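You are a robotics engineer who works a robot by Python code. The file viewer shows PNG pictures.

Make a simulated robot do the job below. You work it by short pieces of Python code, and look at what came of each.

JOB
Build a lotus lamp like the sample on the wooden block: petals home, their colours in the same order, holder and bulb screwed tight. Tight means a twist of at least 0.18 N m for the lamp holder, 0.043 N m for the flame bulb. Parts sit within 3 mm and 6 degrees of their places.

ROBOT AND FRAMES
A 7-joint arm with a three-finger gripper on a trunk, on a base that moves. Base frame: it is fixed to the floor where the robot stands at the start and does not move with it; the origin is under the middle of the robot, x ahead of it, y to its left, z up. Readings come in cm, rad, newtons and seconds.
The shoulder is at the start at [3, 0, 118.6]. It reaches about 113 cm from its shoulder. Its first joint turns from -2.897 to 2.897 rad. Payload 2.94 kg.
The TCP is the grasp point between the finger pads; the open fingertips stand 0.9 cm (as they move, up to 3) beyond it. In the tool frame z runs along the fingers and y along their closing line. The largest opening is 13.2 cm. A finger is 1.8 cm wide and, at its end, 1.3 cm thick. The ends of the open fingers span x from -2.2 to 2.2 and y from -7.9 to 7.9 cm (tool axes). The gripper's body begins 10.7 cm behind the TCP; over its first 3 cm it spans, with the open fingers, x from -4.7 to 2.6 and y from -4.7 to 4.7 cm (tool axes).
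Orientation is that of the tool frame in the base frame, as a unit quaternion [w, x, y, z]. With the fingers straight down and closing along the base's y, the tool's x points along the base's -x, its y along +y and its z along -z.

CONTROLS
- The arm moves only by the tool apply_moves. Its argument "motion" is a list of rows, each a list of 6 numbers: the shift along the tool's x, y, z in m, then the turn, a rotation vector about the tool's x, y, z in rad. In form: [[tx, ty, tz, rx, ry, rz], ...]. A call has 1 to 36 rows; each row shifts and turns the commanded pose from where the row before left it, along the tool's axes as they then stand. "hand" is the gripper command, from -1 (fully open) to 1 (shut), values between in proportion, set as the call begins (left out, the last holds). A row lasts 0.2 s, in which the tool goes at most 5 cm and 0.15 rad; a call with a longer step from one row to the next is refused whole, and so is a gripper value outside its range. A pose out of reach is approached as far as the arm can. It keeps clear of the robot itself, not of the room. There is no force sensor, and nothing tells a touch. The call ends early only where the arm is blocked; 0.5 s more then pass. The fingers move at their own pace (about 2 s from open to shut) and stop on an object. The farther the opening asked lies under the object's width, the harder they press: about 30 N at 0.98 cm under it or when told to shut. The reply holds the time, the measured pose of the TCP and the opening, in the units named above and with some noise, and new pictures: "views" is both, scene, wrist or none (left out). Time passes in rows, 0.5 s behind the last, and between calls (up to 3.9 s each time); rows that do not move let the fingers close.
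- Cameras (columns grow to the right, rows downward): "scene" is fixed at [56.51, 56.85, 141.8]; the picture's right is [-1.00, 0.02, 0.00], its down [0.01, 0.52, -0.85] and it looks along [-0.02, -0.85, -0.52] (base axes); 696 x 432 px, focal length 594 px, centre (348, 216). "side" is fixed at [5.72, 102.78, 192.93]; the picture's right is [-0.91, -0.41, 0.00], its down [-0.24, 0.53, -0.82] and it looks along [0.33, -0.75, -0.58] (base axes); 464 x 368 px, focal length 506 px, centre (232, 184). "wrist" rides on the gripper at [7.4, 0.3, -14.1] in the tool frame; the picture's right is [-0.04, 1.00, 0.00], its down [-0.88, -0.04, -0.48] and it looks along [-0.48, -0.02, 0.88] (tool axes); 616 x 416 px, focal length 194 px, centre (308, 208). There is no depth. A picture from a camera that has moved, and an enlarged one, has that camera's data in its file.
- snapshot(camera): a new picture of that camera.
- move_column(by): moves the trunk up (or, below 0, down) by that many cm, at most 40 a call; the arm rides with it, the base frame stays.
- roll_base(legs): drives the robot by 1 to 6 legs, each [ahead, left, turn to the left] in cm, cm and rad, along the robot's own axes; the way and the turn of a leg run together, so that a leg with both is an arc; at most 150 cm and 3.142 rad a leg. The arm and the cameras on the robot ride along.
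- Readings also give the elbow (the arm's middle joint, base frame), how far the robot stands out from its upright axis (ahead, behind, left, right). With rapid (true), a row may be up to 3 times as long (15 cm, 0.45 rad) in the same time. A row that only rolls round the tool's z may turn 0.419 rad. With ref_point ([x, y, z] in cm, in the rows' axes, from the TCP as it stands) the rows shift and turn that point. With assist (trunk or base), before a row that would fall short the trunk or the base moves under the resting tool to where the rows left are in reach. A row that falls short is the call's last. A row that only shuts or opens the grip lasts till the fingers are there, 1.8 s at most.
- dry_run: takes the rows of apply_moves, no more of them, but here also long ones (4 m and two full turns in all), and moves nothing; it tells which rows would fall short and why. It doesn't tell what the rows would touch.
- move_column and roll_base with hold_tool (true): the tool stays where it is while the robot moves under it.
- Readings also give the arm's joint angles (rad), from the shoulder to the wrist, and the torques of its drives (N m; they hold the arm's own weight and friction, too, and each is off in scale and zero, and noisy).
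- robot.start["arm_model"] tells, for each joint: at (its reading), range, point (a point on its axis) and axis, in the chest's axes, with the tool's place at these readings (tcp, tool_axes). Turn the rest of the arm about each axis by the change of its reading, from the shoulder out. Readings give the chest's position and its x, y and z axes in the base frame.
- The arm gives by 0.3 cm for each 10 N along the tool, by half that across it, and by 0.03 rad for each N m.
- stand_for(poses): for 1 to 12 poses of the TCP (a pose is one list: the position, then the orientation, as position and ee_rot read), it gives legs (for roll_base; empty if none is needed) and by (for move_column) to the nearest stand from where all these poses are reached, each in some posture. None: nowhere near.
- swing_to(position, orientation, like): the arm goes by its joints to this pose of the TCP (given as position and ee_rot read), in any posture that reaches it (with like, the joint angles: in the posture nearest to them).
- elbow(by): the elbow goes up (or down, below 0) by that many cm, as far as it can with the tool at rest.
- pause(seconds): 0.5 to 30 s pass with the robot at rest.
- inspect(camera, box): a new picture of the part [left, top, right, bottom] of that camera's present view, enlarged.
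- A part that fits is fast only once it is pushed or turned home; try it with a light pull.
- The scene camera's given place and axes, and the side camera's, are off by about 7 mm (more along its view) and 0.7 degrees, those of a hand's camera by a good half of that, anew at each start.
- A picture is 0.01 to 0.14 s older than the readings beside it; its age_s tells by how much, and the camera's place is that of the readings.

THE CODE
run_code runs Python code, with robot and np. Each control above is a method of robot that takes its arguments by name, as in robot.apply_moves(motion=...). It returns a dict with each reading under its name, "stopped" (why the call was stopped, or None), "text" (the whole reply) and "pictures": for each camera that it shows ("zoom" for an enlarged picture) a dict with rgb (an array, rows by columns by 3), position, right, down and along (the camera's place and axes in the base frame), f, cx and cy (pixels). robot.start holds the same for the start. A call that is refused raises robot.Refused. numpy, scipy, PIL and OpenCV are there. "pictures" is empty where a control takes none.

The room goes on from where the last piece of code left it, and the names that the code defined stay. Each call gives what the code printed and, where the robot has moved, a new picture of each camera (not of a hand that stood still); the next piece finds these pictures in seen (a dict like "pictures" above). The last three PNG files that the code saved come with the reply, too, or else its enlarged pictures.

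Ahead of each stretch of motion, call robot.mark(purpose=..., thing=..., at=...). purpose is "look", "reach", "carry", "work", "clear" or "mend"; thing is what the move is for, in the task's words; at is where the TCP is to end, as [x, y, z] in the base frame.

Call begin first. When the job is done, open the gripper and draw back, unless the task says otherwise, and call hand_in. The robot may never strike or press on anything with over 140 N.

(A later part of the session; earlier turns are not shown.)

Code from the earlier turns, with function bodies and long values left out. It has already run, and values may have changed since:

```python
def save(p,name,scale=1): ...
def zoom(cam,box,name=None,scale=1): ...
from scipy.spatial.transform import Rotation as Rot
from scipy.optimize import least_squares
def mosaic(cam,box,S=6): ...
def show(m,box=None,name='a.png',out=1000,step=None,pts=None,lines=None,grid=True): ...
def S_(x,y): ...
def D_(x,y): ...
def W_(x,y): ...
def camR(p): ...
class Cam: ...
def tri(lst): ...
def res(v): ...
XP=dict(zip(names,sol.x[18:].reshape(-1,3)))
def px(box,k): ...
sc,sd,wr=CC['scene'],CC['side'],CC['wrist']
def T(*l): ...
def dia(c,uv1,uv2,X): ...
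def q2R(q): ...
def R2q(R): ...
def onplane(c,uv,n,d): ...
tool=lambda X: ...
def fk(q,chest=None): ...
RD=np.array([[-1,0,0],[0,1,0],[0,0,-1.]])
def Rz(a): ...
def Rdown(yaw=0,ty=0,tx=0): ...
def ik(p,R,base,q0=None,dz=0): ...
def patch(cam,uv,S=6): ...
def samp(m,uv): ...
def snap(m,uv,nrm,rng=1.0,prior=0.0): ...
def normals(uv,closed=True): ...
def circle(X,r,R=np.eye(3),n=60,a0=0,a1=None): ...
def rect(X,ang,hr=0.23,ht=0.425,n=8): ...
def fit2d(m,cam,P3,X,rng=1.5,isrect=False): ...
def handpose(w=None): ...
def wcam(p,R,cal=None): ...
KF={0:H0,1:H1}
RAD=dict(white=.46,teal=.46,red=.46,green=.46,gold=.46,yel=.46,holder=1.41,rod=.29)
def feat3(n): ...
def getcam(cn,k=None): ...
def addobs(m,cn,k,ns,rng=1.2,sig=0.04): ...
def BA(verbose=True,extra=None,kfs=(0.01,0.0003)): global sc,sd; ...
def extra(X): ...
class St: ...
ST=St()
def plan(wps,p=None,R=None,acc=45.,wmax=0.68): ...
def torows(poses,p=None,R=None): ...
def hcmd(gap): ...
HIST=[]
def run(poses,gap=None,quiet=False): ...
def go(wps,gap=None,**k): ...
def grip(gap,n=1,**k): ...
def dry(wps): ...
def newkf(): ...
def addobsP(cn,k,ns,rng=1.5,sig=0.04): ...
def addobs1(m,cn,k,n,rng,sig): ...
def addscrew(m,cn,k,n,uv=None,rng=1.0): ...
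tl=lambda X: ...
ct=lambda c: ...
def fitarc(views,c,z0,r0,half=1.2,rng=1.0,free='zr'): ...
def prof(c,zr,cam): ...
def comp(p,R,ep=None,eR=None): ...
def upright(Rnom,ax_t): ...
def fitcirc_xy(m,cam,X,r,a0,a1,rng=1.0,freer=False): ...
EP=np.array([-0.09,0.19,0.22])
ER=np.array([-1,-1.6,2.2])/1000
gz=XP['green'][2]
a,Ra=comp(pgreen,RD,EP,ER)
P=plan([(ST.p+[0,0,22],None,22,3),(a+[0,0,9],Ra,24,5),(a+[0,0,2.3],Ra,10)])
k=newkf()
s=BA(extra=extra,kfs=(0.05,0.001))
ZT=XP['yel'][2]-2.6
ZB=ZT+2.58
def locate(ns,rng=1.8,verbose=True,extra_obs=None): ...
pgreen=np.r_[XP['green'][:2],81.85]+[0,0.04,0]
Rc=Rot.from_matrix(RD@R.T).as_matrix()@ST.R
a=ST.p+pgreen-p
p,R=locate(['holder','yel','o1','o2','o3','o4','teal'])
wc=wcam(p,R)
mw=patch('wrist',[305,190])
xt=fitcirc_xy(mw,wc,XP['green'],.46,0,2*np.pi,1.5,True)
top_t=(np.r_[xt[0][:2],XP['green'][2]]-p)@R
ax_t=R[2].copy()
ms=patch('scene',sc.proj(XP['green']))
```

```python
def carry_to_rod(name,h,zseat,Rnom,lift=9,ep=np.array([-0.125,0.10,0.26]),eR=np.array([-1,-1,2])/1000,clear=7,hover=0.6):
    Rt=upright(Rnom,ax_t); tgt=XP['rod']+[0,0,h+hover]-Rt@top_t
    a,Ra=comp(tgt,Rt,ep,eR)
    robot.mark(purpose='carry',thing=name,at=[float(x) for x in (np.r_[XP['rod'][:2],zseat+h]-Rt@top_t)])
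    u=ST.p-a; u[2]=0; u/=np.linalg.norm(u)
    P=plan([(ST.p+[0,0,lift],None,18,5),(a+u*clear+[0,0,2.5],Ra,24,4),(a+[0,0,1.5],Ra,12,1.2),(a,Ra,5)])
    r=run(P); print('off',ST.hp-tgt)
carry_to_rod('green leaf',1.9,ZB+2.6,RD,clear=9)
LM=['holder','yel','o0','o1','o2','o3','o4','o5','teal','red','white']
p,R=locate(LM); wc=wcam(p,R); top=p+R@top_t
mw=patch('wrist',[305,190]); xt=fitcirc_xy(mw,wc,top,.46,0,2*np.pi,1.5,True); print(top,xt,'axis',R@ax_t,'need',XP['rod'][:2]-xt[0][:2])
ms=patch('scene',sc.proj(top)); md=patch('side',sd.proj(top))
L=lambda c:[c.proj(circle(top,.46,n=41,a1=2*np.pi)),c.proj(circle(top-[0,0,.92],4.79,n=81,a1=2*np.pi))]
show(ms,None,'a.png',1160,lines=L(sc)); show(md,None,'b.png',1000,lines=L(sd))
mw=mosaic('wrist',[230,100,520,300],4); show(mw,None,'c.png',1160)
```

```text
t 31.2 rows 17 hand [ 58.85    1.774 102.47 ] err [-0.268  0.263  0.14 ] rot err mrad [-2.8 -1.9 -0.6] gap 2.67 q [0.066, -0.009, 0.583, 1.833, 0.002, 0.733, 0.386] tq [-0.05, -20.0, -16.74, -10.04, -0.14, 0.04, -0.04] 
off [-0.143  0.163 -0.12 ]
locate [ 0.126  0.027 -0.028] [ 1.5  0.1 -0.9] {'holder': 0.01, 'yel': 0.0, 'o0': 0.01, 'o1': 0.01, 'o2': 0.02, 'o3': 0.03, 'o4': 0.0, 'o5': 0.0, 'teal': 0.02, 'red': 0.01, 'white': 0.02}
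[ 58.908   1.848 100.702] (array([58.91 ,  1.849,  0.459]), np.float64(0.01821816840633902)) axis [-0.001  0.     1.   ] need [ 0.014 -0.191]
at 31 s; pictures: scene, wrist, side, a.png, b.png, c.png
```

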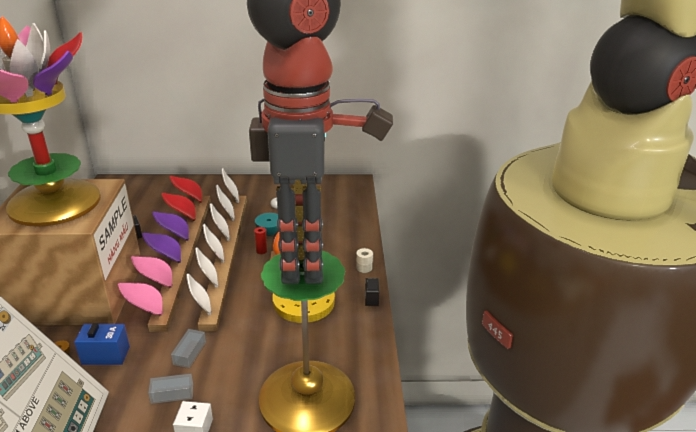

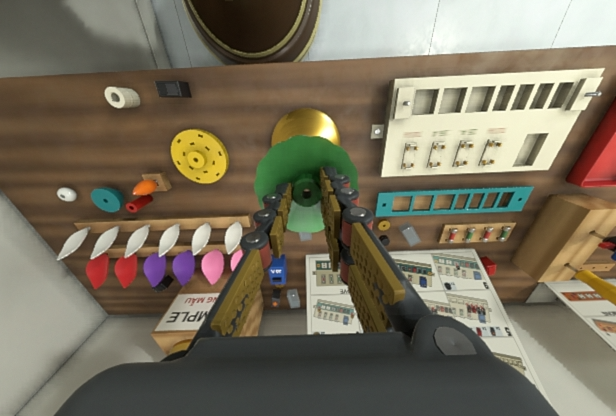

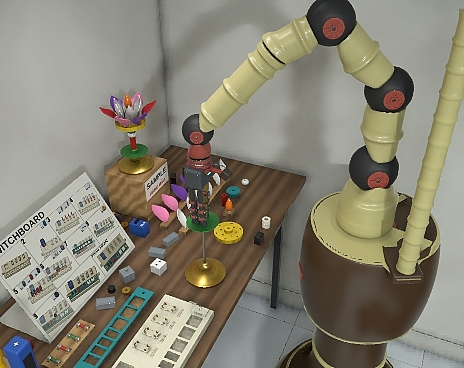

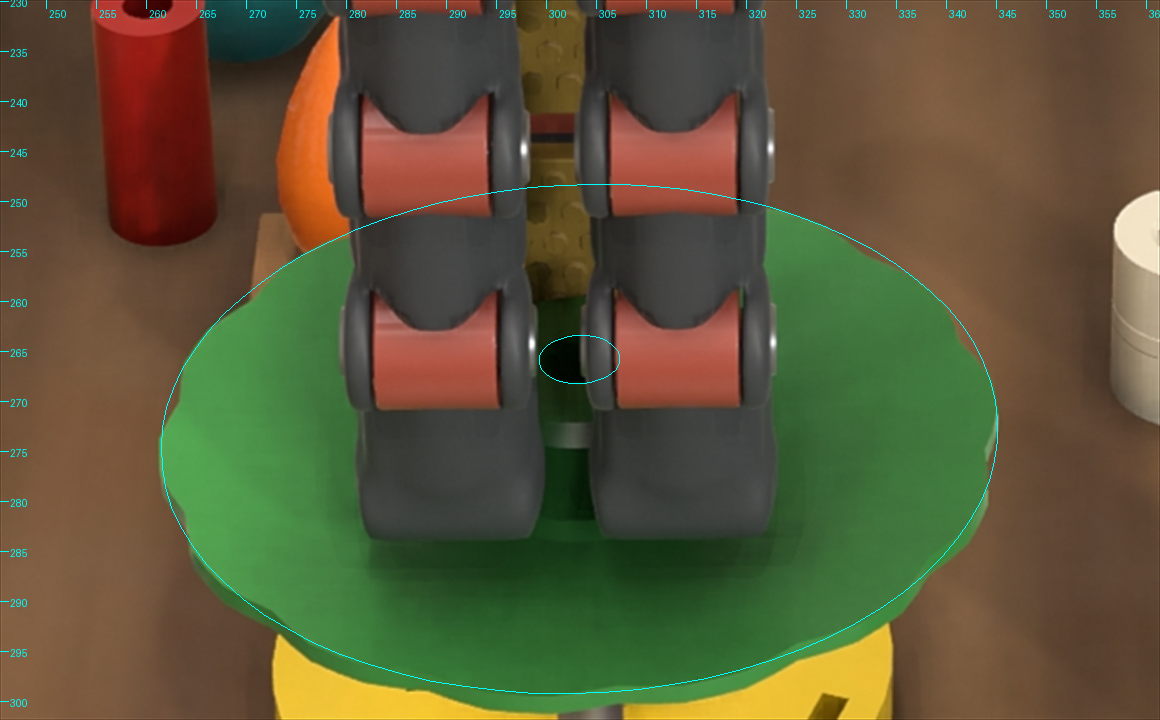

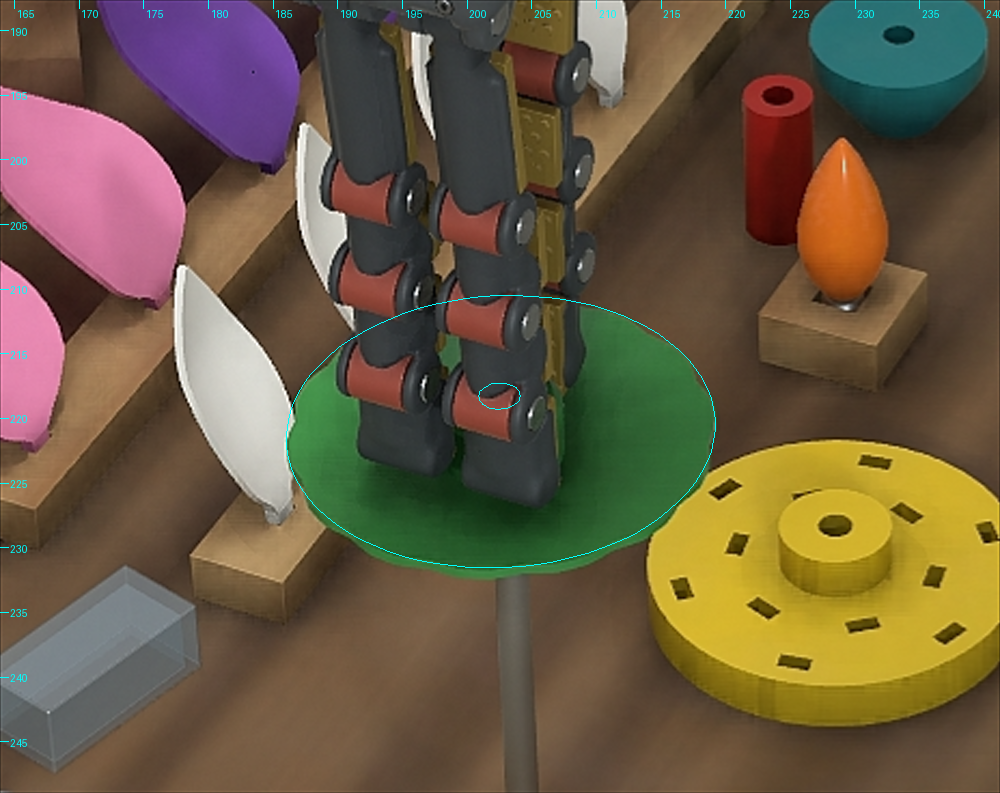

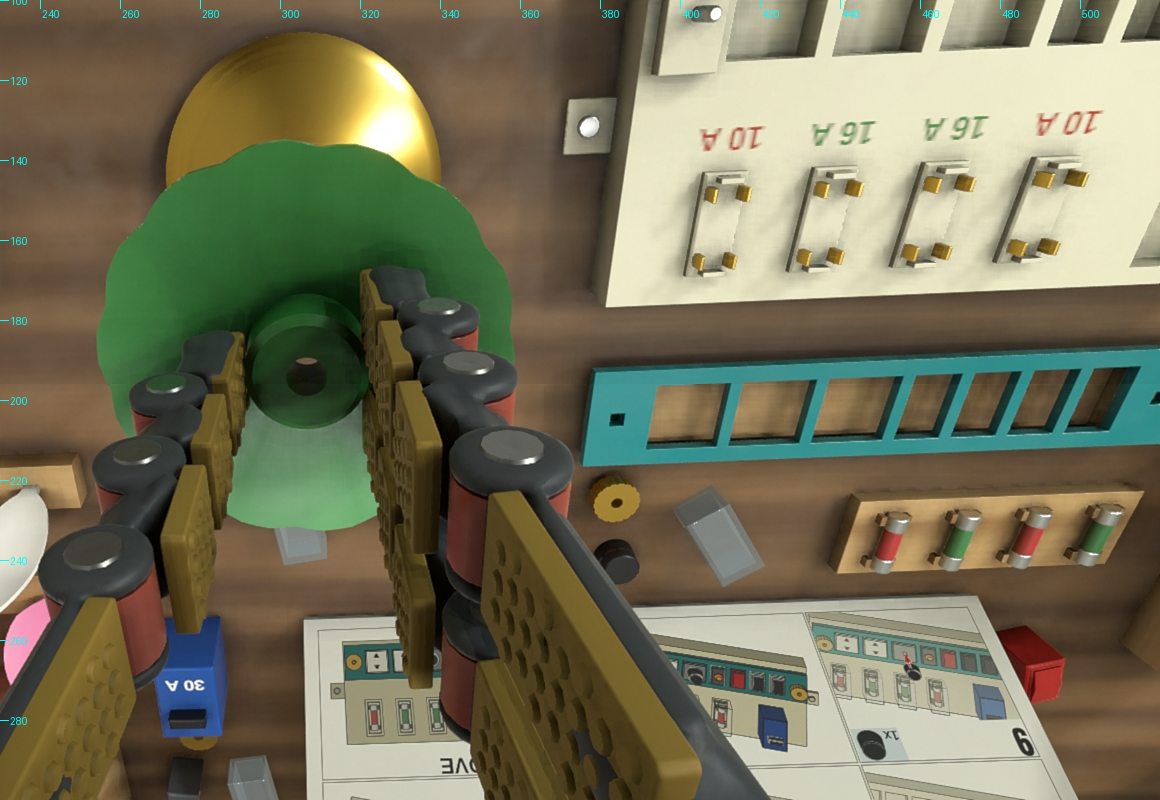

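```python
k=newkf(); KG=k; addobsP('wrist',k,LM,1.8,0.05)
mWg=mosaic('wrist',[360,85,462,240]); mDx=mosaic('side',[100,275,215,330])
show(mWg,None,'a.png',1085); show(mDx,None,'b.png',1380)
d=np.array([0.02,-0.12,0])
r=go([(ST.p+d+[0,0,-0.15],None,1.0,0.1),(ST.p+d+[0,0,-1.1],None,2)])
p,R=locate(LM); print(p+R@(top_t-ax_t*1.9)-XP['rod'])
mw=patch('wrist',[305,190]); show(mw,[285,170,330,215],'c.png',700)
```

```text
holder [-1.11 -0.7 ] 0.016 -0.0 | yel [-0.65 -0.47] 0.009 0.06 | o0 [-0.7  -0.42] 0.013 0.03 | o1 [-0.75 -0.52] 0.016 0.03 | o2 [-0.66 -0.55] 0.032 0.02 | o3 [-0.59 -0.53] 0.012 0.04 | o4 [-0.54 -0.42] 0.011 0.03 | o5 [-0.59 -0.38] 0.024 0.03 | teal [-0.9  -0.16] 0.009 0.04 | red [-0.8  -0.21] 0.01 0.05 | white [-1.04 -0.11] 0.008 0.04 | 
t 32.2 rows 4 hand [ 58.87    1.638 101.446] err [-0.268  0.247  0.216] rot err mrad [-2.9 -2.6 -1.3] gap 2.67 q [0.073, 0.003, 0.593, 1.833, 0.003, 0.712, 0.379] tq [0.91, -19.11, -17.3, -11.0, -0.27, -0.11, 0.01] 
locate [ 0.151 -0.093 -0.043] [1.6 1.7 0.5] {'holder': 0.02, 'yel': 0.01, 'o0': 0.01, 'o1': 0.01, 'o2': 0.01, 'o3': 0.04, 'o4': 0.0, 'o5': 0.01, 'teal': 0.03, 'red': 0.02, 'white': 0.02}
[ 0.028 -0.066 -0.587]
at 32 s; pictures: scene, wrist, side, a.png, b.png, c.png
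```

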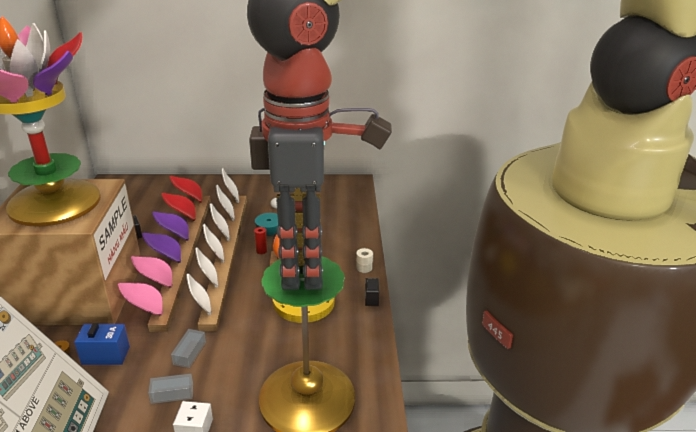

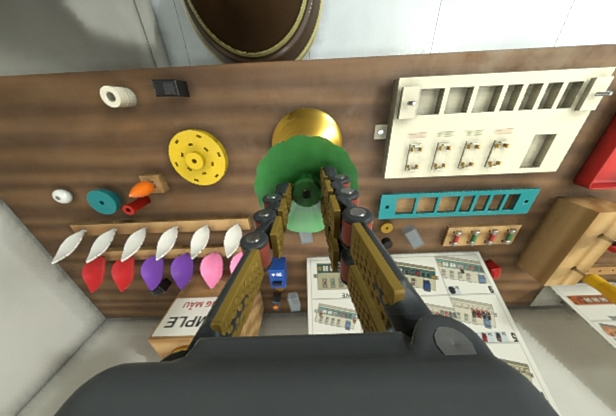

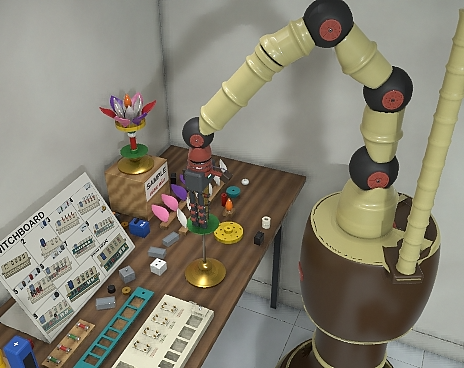

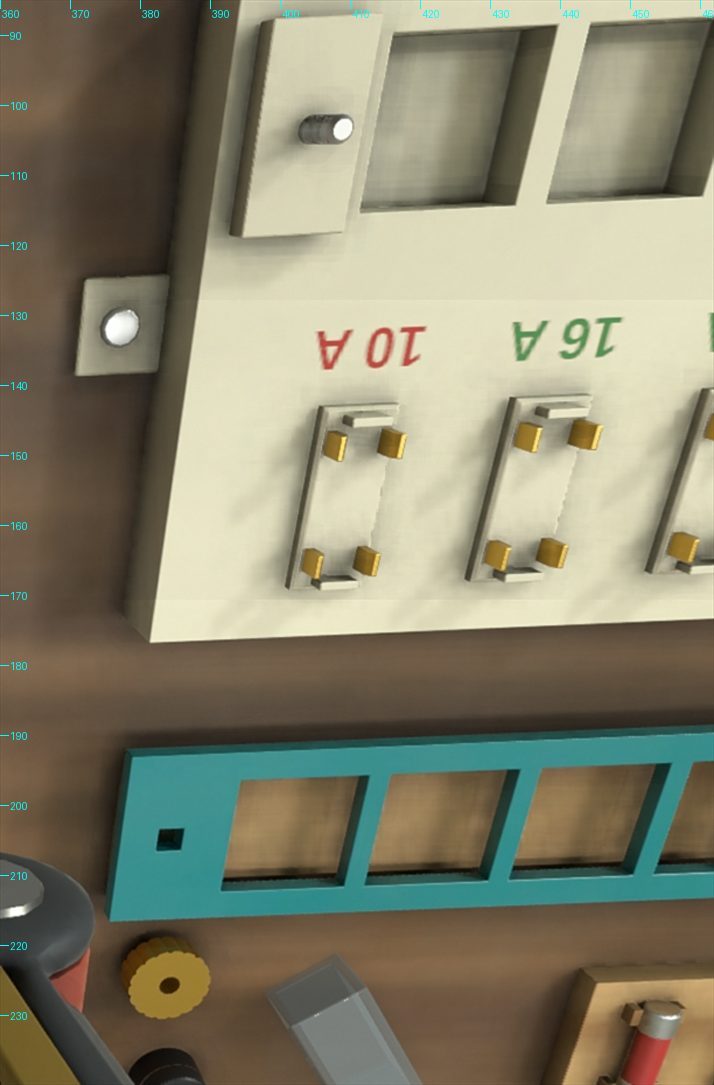

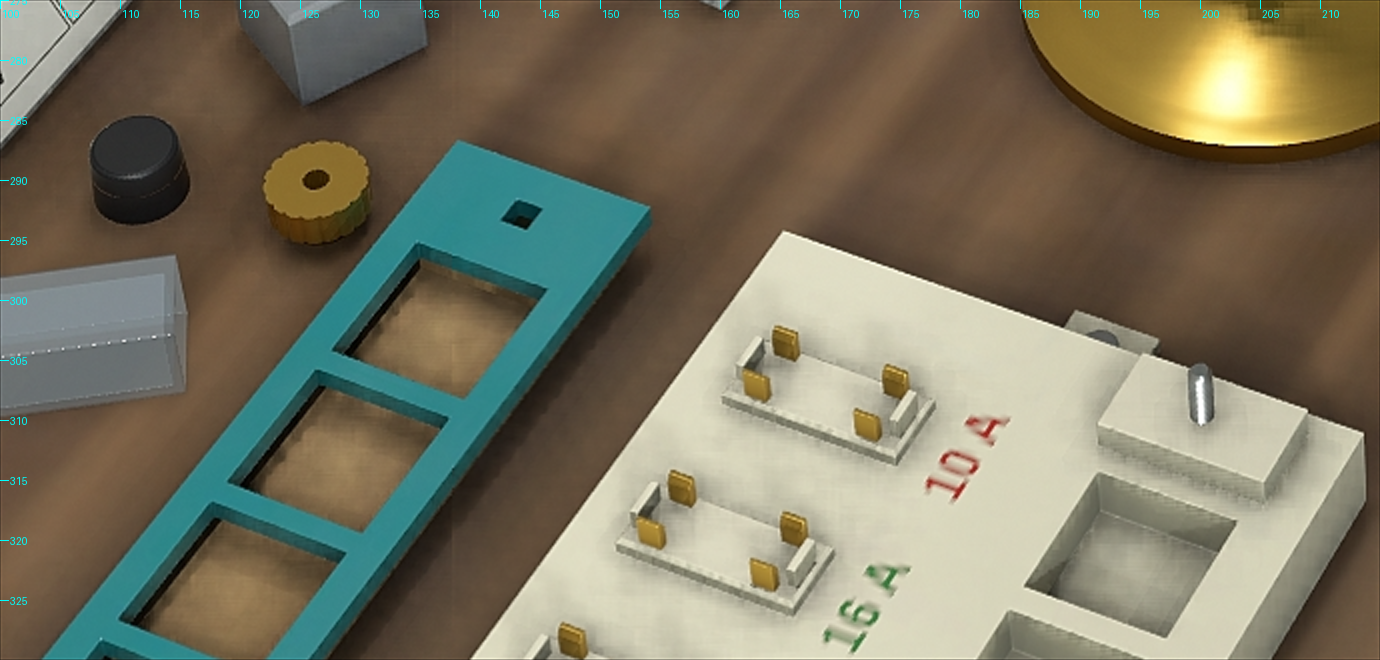

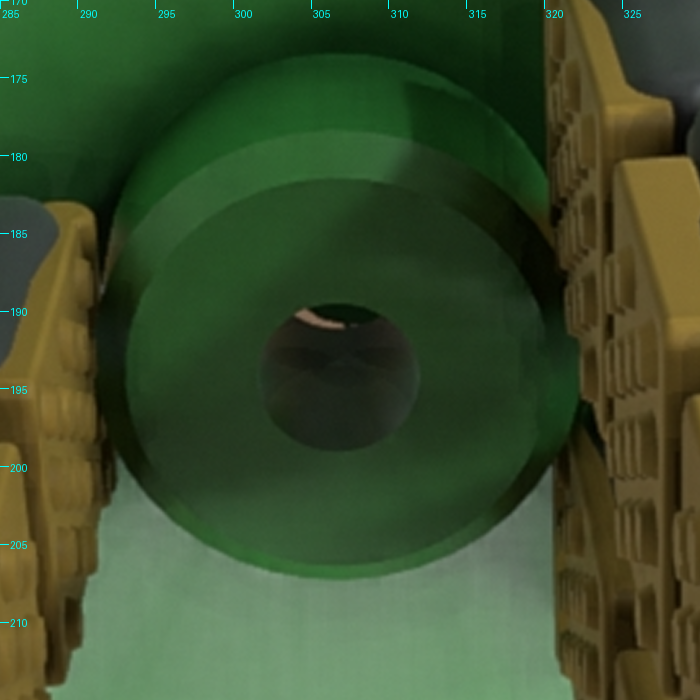

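```python
pG=KF[KG][0]+np.array([0.126,0.027,-0.028]); RG=Rot.from_rotvec(np.array([1.5,0.1,-0.9])/1000).as_matrix()@KF[KG][1]; wG=wcam(pG,RG)
Wg=px([360,85],7); Dx=px([100,275],12)
FE={}
for n,a,b in [('nut',(170,985),(316,179)),('sq',(170,839),(521,214)),('pin',(343,128),(1200,369))]:
    XP[n]=tri([(wG,Wg(*a)),(sd,Dx(*b))])
FE['nut']=lambda X:(circle(X,.25),False); FE['pin']=lambda X:(circle(X,.2),False); FE['sq']=lambda X:(rect(X,0,.33,.33),True)
_f3=feat3
def feat3(n): return FE[n](XP[n]) if n in FE else _f3(n)
for n in ('nut','sq','pin'):
    P3,isr=feat3(n); u1,q1,e1=fit2d(mWg,wG,P3,XP[n],.5,isr); u2,q2,e2=fit2d(mDx,sd,P3,XP[n],.5,isr)
    X=tri([(wG,u1),(sd,u2)]); d=wG.ray(u1); XP[n]=wG.pos+d*((X-wG.pos)@d); print(n,XP[n],X-XP[n],q1,e1,q2,e2)
off=p+R@top_t-XP['rod']
dz=XP['rod'][2]-10.5-p[2]
r=go([(ST.p+[0,0.02,-1.5],None,5,1),(ST.p+[0,0.02,dz+1.5],None,9,1),(ST.p+[0,0.02,dz-0.1],None,3)])
p,R=locate(['yel','o0','o1','o2','o3','o4','o5','nut','sq','pin']); print(p,p+R@(top_t-ax_t*1.9)-np.r_[XP['rod'][:2],ZB+2.6])
ms=mosaic('scene',[250,250,366,432]); show(ms,None,'a.png',1092)
mw=mosaic('wrist',[200,200,400,400],3); show(mw,None,'b.png',800)
```

```text
nut [77.022 18.414 79.698] [-0.004  0.    -0.003] 0.01996877684340484 -0.27452117420641775 0.014297897919095547 -0.2115529192139902
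sq [71.522 17.585 79.978] [-0.002 -0.    -0.001] 0.029072027347416898 -0.18638980722830267 0.00806596945871028 -0.13828014214321263
pin [52.62  17.702 82.961] [0.001 0.001 0.   ] 0.012390643493970928 0.0043732719304820766 0.02619899321842243 -0.009092970149200737
t 34.8 rows 11 hand [59.043  1.689 87.717] err [-0.095  0.278  0.14 ] rot err mrad [-1.6 -2.8 -1.1] gap 2.67 q [0.068, 0.197, 0.735, 1.772, 0.002, 0.436, 0.384] tq [0.17, -23.64, -16.67, -7.02, -0.04, 0.03, -0.03] 
locate [-0.045 -0.019 -0.015] [-0.4 -0.8 -0.2] {'yel': 0.01, 'o0': 0.02, 'o1': 0.02, 'o2': 0.05, 'o3': 0.0, 'o4': 0.03, 'o5': 0.03, 'nut': 0.03, 'sq': 0.13, 'pin': 0.05}
[58.998  1.67  87.702] [0.015 0.055 0.731]
at 35 s; pictures: scene, wrist, side, a.png, b.png
```

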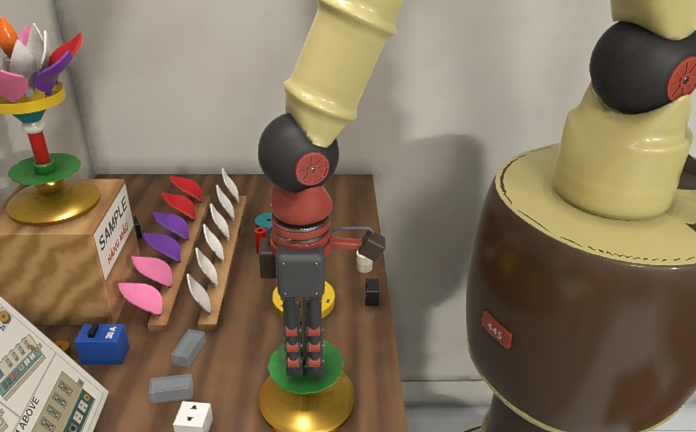

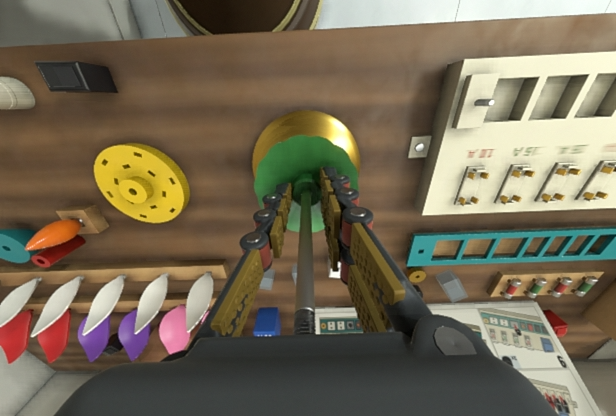

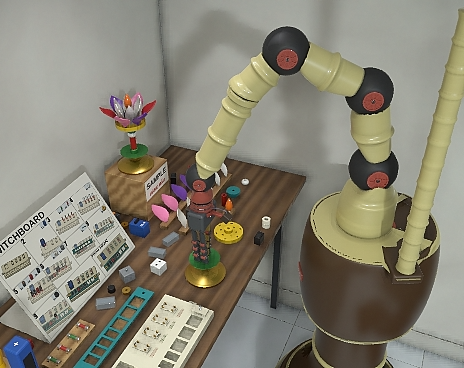

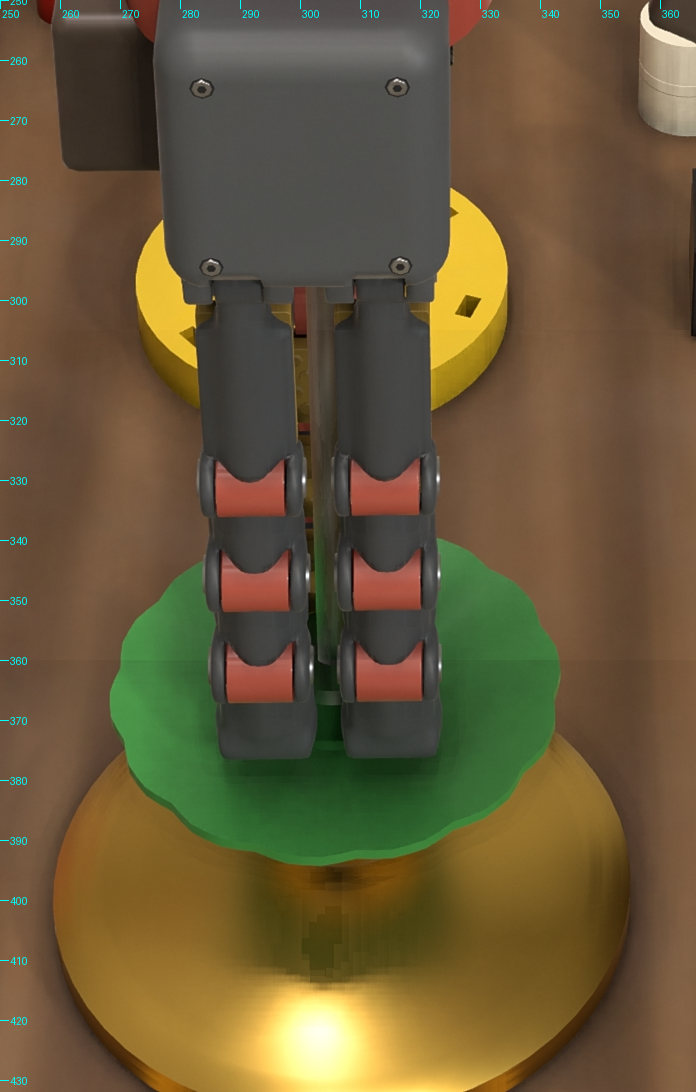

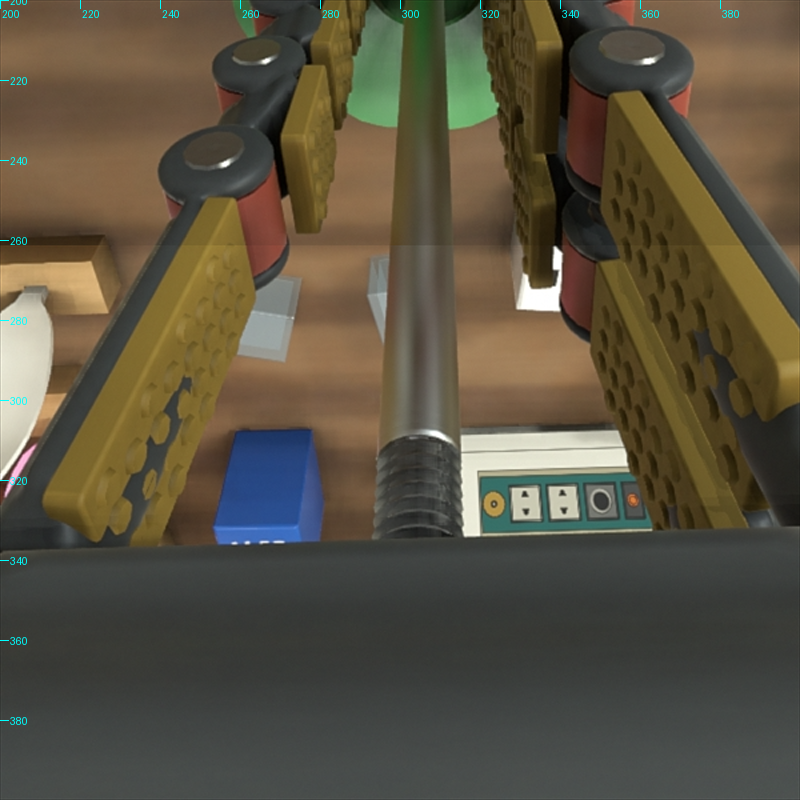

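```python
robot.mark(purpose='clear',thing='green leaf',at=[59,1.7,103])
r=grip(3.7,1)
EP=np.array([-0.13,0.19,0.18]); ER=np.array([-1.5,-1,0])/1000
def reach(name,pg,Rg,gap,up,hover,via=9):
    a,Ra=comp(pg,Rg,EP,ER)
    P=plan([(np.r_[ST.p[:2],up],None,22,2.5),(a+[0,0,via],Ra,24,5),(a+[0,0,hover],Ra,10)])
    for p_,_ in P:
        if np.linalg.norm(p_[:2]-XP['rod'][:2])>0.8 and np.linalg.norm(p_[:2]-XP['rod'][:2])<6: print('near rod z',p_[2])
    robot.mark(purpose='reach',thing=name,at=[float(x) for x in pg])
    r=run(P,gap=gap); print('off',ST.hp-pg)
Rr=Rdown(-0.25); pr=XP['red']+[0,0,0.6]-Rr@np.array([0.02,0.06,0])
reach('red tube',pr,Rr,3.6,105.5,3.4,10)
p,R=locate(['holder','yel','o0','o1','o2','o3','o4','white','teal','red']); print(p-pr)
ms=mosaic('scene',[250,310,366,432]); show(ms,None,'a.png',900)
mw=patch('wrist',[305,190]); show(mw,None,'b.png',900)
```

```text
t 35.6 rows 1 hand [59.017  1.592 87.8  ] err [-0.121  0.181  0.223] rot err mrad [-3.9 -3.1 -1.7] gap 3.68 q [0.07, 0.197, 0.733, 1.77, 0.0, 0.44, 0.386] tq [0.32, -22.66, -16.48, -6.66, -0.03, 0.0, -0.01] 
near rod z 104.27005961999077
t 40.2 rows 17 hand [ 68.164 -33.081  86.975] err [-0.043  0.155  0.408] rot err mrad [-1.1  2.4 -2.1] gap 3.65 q [0.771, 0.38, 0.656, 1.557, 0.002, 0.546, -0.072] tq [-0.26, -27.68, -18.16, -8.13, 0.05, 0.07, -0.02] 
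off [ 0.087 -0.035  3.628]
locate [-0.056 -0.057 -0.162] [-0.5 -0.5  0.7] {'yel': 0.02, 'o0': 0.01, 'o3': 0.02, 'o4': 0.04, 'white': 0.01, 'teal': 0.01, 'red': 0.02}
[ 0.031 -0.092  3.466]
at 40 s; pictures: scene, wrist, side, a.png, b.png
```

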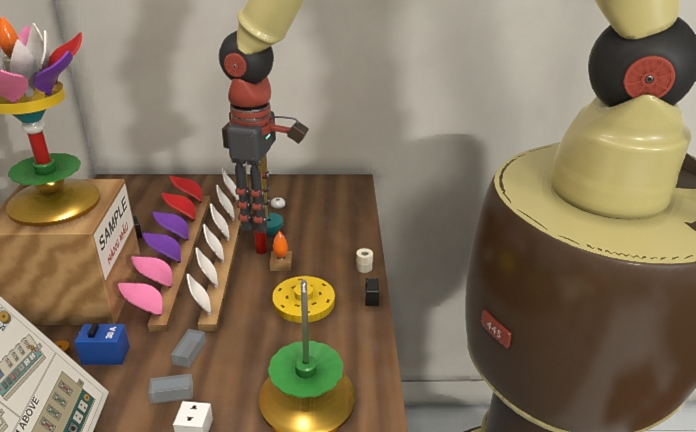

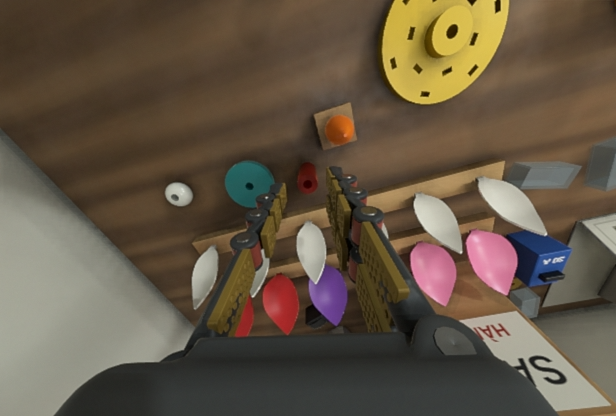

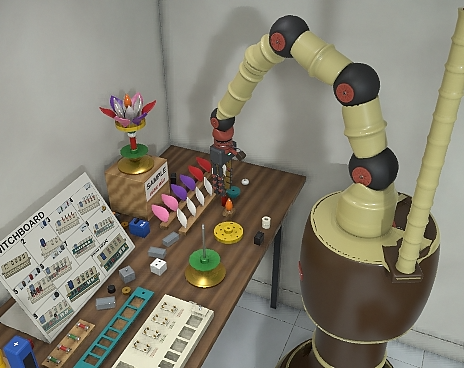

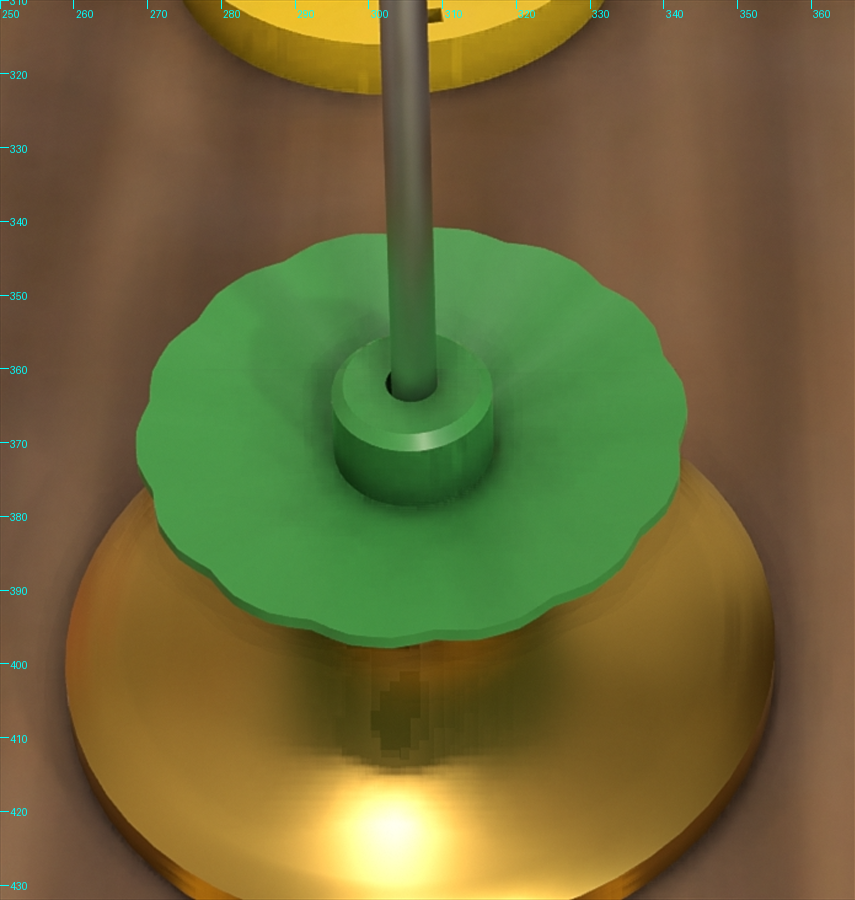

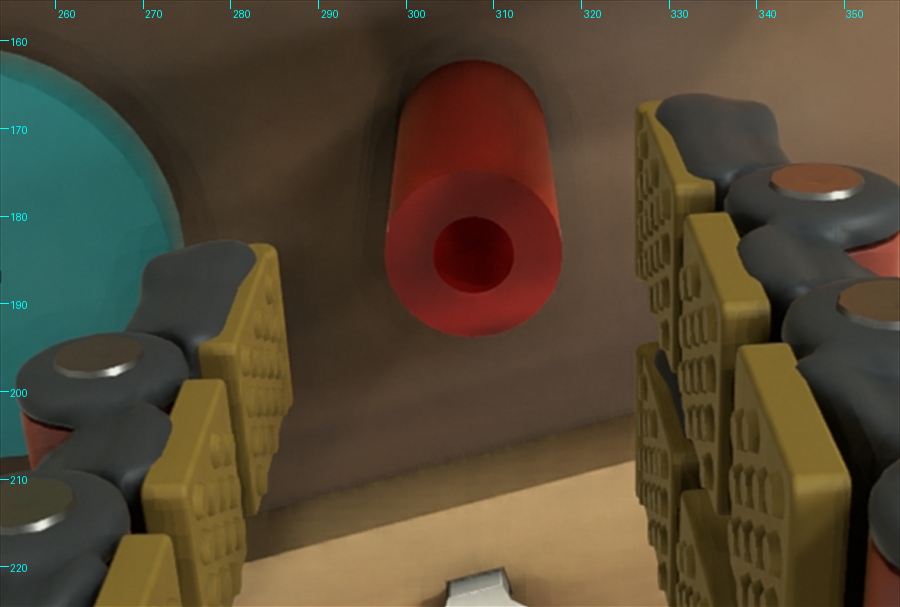

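```python
PV=[(mosaic('wrist',[180,165,560,340]),wcam(p,R))]
def descend_grip(pg,Rg,p,R,gap,v=5,bias=np.zeros(3)):
    Rc=Rot.from_matrix(Rg@R.T).as_matrix()@ST.R; a=ST.p+pg-p+bias
    h=ST.p[2]-a[2]
    go([(a+[0,0,h*.55],Rc,7,h*.35),(a,Rc,v)]); grip(gap,1)
def inhand(name,lm):
    global top_t,ax_t
    p,R=locate(lm); wc=wcam(p,R); mw=patch('wrist',wc.proj(XP[name])); xt=fitcirc_xy(mw,wc,XP[name],RAD[name],0,2*np.pi,1.8,True)
    top_t=(np.r_[xt[0][:2],XP[name][2]]-p)@R; ax_t=R[2].copy(); print('part',xt,'moved',xt[0][:2]-XP[name][:2],'in tool',top_t,ax_t); return mw
descend_grip(pr,Rr,p,R,1.3,bias=np.array([0,-0.04,0]))
mw=inhand('red',['yel','o0','o3','o4','o5','white','teal']); show(mw,None,'a.png',900)
assert 1.6<ST.r['finger_gap']<2.1
carry_to_rod('red tube',4.6,ZB+4.5,Rr,lift=10,ep=np.array([-0.14,0.2,0.14]),eR=np.array([-1.5,-1.5,0])/1000)
LM=['holder','yel','o0','o1','o2','o3','o4','o5','teal','white','nut','pin']
def check_hover(h,r,name):
    p,R=locate(LM); wc=wcam(p,R); top=p+R@top_t; bot=top-R@ax_t*h
    mw=patch('wrist',wc.proj(top)); xt=fitcirc_xy(mw,wc,top,RAD[name],0,2*np.pi,1.5,True)
    print('top',top,xt,'axis',R@ax_t,'bot-rod',bot-XP['rod'])
    ms=patch('scene',sc.proj(bot)); md=patch('side',sd.proj(bot))
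    L=lambda c:[c.proj(circle(top,RAD[name],n=41,a1=2*np.pi))]+[c.proj(circle(top-R@ax_t*z,rr,n=81,a1=2*np.pi)) for z,rr in r]+[c.proj(circle(XP['rod'],.29,n=41,a1=2*np.pi))]
    show(ms,None,'a.png',1160,lines=L(sc)); show(md,None,'b.png',1000,lines=L(sd)); show(mw,None,'c.png',1000,lines=L(wc))
    return p,R,bot,ms,md,mw
p,R,bot,ms,md,mw=check_hover(4.6,[(4.6,1.0)],'red')
```

```text
t 41.4 rows 4 hand [ 68.195 -33.066  83.282] err [0.02  0.117 0.18 ] rot err mrad [-3.3 -0.6 -4.2] gap 3.65 q [0.77, 0.436, 0.681, 1.529, 0.007, 0.487, -0.073] tq [0.24, -28.36, -17.91, -7.19, -0.01, 0.0, -0.06] 
t 42.6 rows 1 hand [ 68.138 -33.031  83.417] err [-0.037  0.152  0.316] rot err mrad [-3.4  0.  -3.4] gap 1.9 q [0.77, 0.436, 0.681, 1.529, 0.007, 0.489, -0.075] tq [-0.01, -28.31, -18.15, -7.44, -0.03, 0.1, 0.0] 
locate [ 0.101  0.031 -0.127] [2.7 0.9 0.3] {'yel': 0.09, 'o0': 0.05, 'o4': 0.05, 'o5': 0.03, 'white': 0.01, 'teal': 0.02}
part (array([ 68.082, -32.919,   0.456]), np.float64(0.019177761149324207)) moved [0.01  0.063] in tool [0.173 0.039 0.543] [-0.001  0.001 -1.   ]
t 46.9 rows 16 hand [ 59.019   1.468 104.022] err [-0.202  0.091  0.069] rot err mrad [-3.4 -3.2 -2.1] gap 1.9 q [0.073, -0.031, 0.569, 1.836, 0.0, 0.763, 0.63] tq [0.24, -18.1, -16.48, -10.63, 0.12, -0.02, -0.09] 
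off [-0.062 -0.109 -0.071]
locate [0.008 0.023 0.028] [0.7 0.2 0.7] {'holder': 0.0, 'yel': 0.0, 'o0': 0.01, 'o1': 0.0, 'o2': 0.01, 'o3': 0.0, 'o4': 0.01, 'o5': 0.0, 'teal': 0.01, 'white': 0.02, 'nut': 0.01, 'pin': 0.0}
top [ 58.871   1.572 103.506] (array([58.875,  1.569,  0.456]), np.float64(0.016264535468504638)) axis [-0.001  0.001  1.   ] bot-rod [-0.046 -0.092  0.557]
at 47 s; pictures: scene, wrist, side, a.png, b.png, c.png
```

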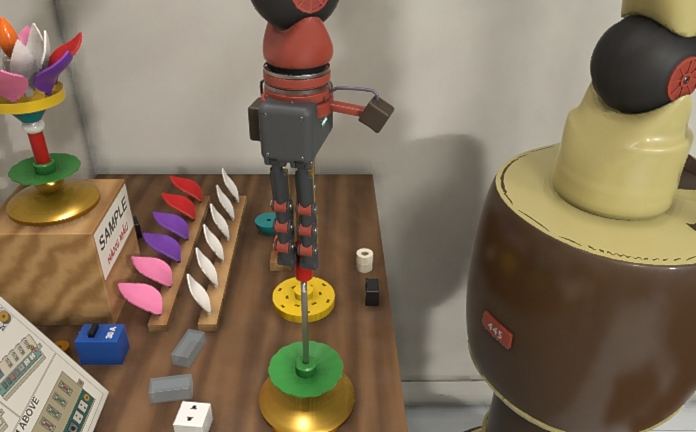

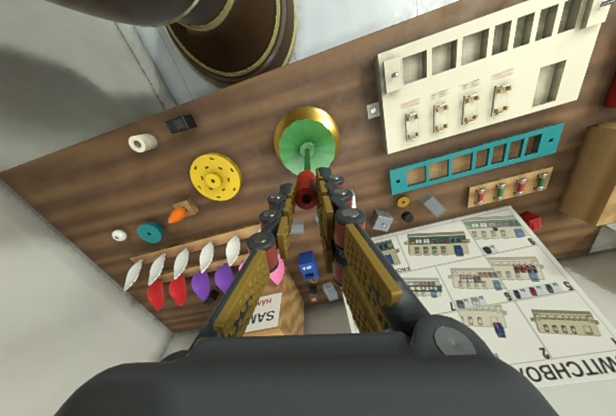

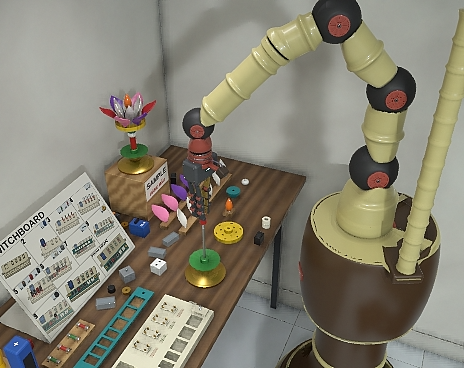

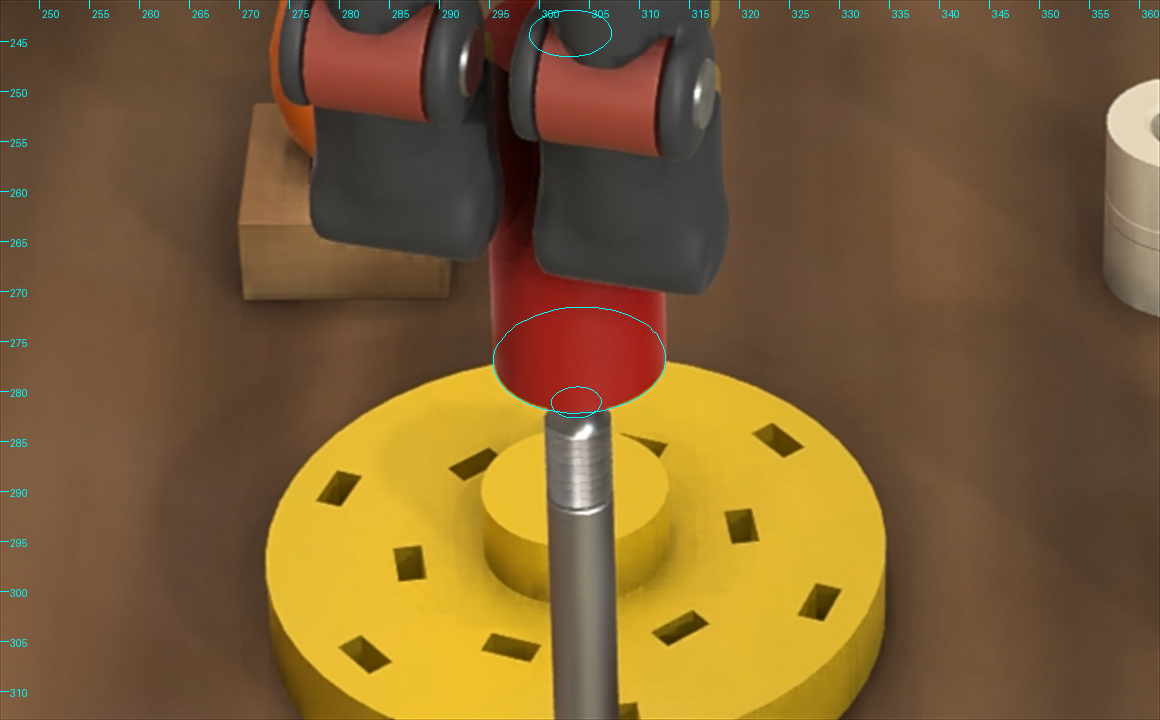

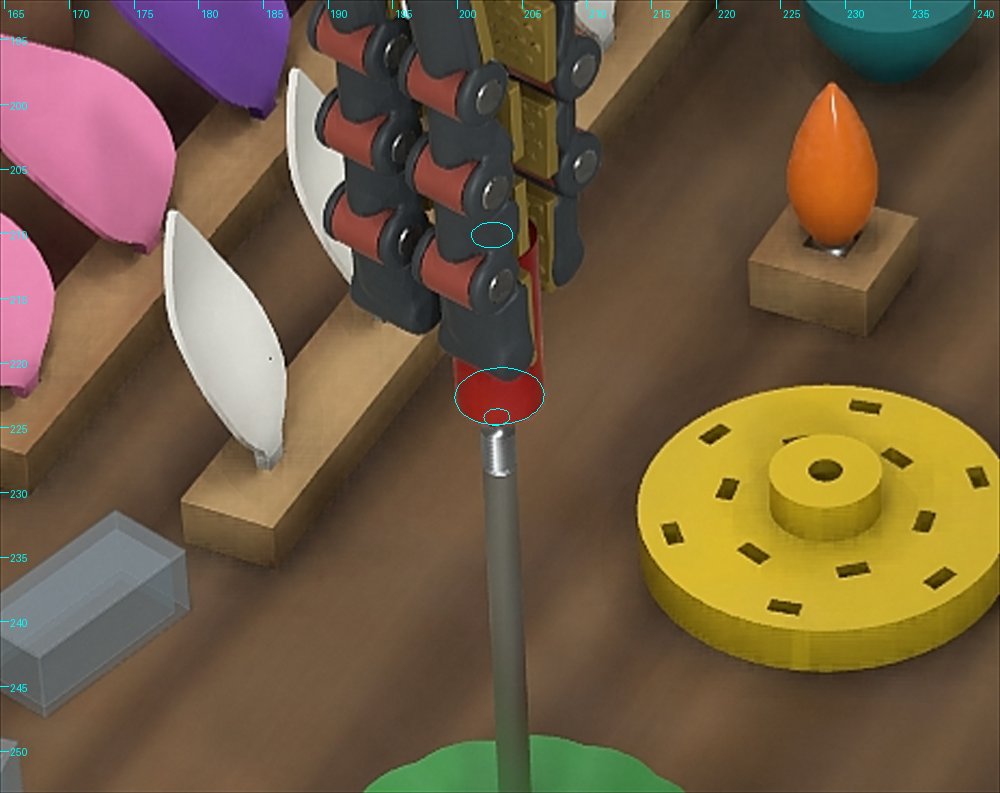

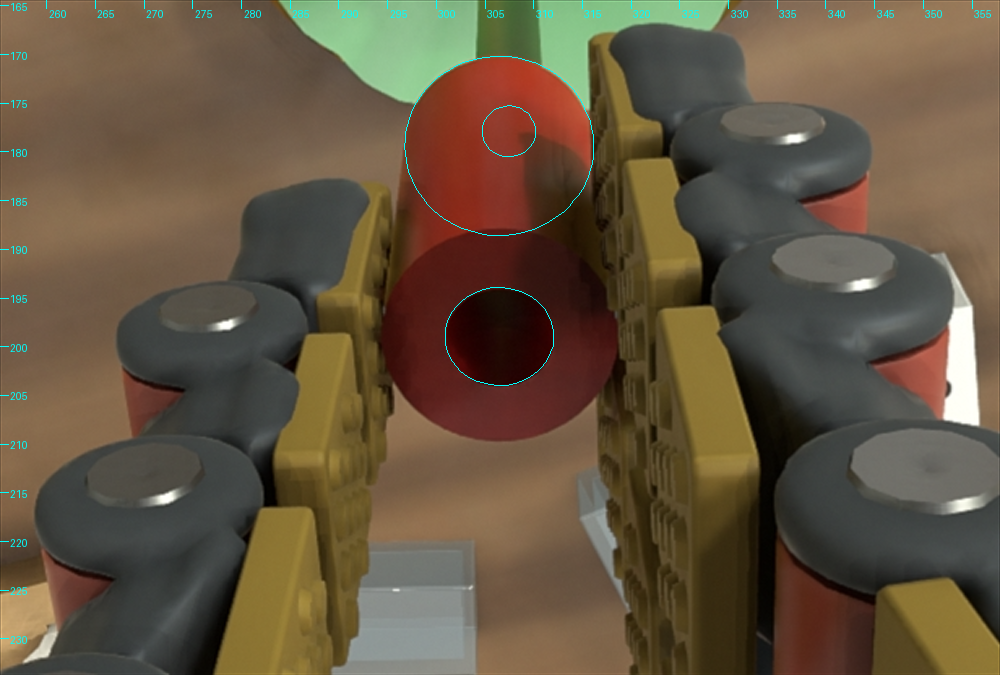

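```python
def seat_z(r,z0,views=('scene','side'),rng=1.5):
    out=[]
    for cn in views:
        c=getcam(cn); m=patch(cn,c.proj(np.r_[XP['rod'][:2],z0])); out.append(fitarc([(m,c)],XP['rod'],z0,r,half=1.0,rng=rng,free='z'))
    return out
print(seat_z(1.41,ZB+4.5-.19,rng=.9))
def thread(bot,d,zseat,h,final=True):
    hz=bot[2]-XP['rod'][2]; e0=ST.ep.copy()
    go([(ST.p+d+[0,0,-min(.25,hz*.4)],None,1.2,0.1),(ST.p+d+[0,0,-hz-0.6],None,2.2)])
    p,R=locate(LM); b=p+R@(top_t-ax_t*h); print('entered',b-XP['rod'])
    assert b[2]-XP['rod'][2]<-0.42
    dz=zseat+0.05-b[2]
    if dz<-3.5: go([(ST.p+[0,0,-1.5],None,5,1),(ST.p+[0,0,dz+1.5],None,9,1),(ST.p+[0,0,dz],None,3)])
    else: go([(ST.p+[0,0,dz],None,3)])
    p,R=locate(LM); b=p+R@(top_t-ax_t*h); print('seated',b-np.r_[XP['rod'][:2],zseat])
thread(bot,np.array([0.04,0.06,0]),ZB+4.5,4.6)
```

```text
[(array([85.078,  1.41 ]), 0.121), (array([85.096,  1.41 ]), 0.049)]
t 48.1 rows 4 hand [ 59.086   1.703 103.089] err [-0.175  0.266  0.292] rot err mrad [-5.8 -2.1 -0.9] gap 1.9 q [0.07, -0.017, 0.579, 1.833, -0.002, 0.74, 0.634] tq [0.41, -19.01, -16.76, -10.21, 0.11, -0.07, -0.05] 
locate [ 0.016 -0.051 -0.099] [ 2.4 -0.4 -0.6] {'holder': 0.01, 'yel': 0.01, 'o0': 0.01, 'o1': 0.01, 'o2': 0.02, 'o3': 0.0, 'o4': 0.0, 'o5': 0.01, 'teal': 0.02, 'white': 0.01, 'nut': 0.01, 'pin': 0.01}
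entered [ 0.026  0.065 -0.503]
t 50.6 rows 11 hand [59.062  1.588 90.517] err [-0.199  0.151  0.288] rot err mrad [-5.2  0.7 -2.9] gap 1.9 q [0.068, 0.155, 0.709, 1.785, -0.003, 0.489, 0.635] tq [-0.48, -22.37, -17.19, -9.09, 0.15, -1.11, 0.0] 
locate [ 0.047  0.066 -0.074] [ 0.5 -0.2  1.3] {'holder': 0.04, 'yel': 0.01, 'o0': 0.01, 'o1': 0.0, 'o2': 0.0, 'o3': 0.02, 'o4': 0.02, 'o5': 0.01, 'teal': 0.03, 'white': 0.01, 'nut': 0.07, 'pin': 0.03}
seated [0.018 0.061 0.07 ]
at 51 s; pictures: scene, wrist, side, 369_zoom.png, 370_zoom.png, 371_zoom.png
```

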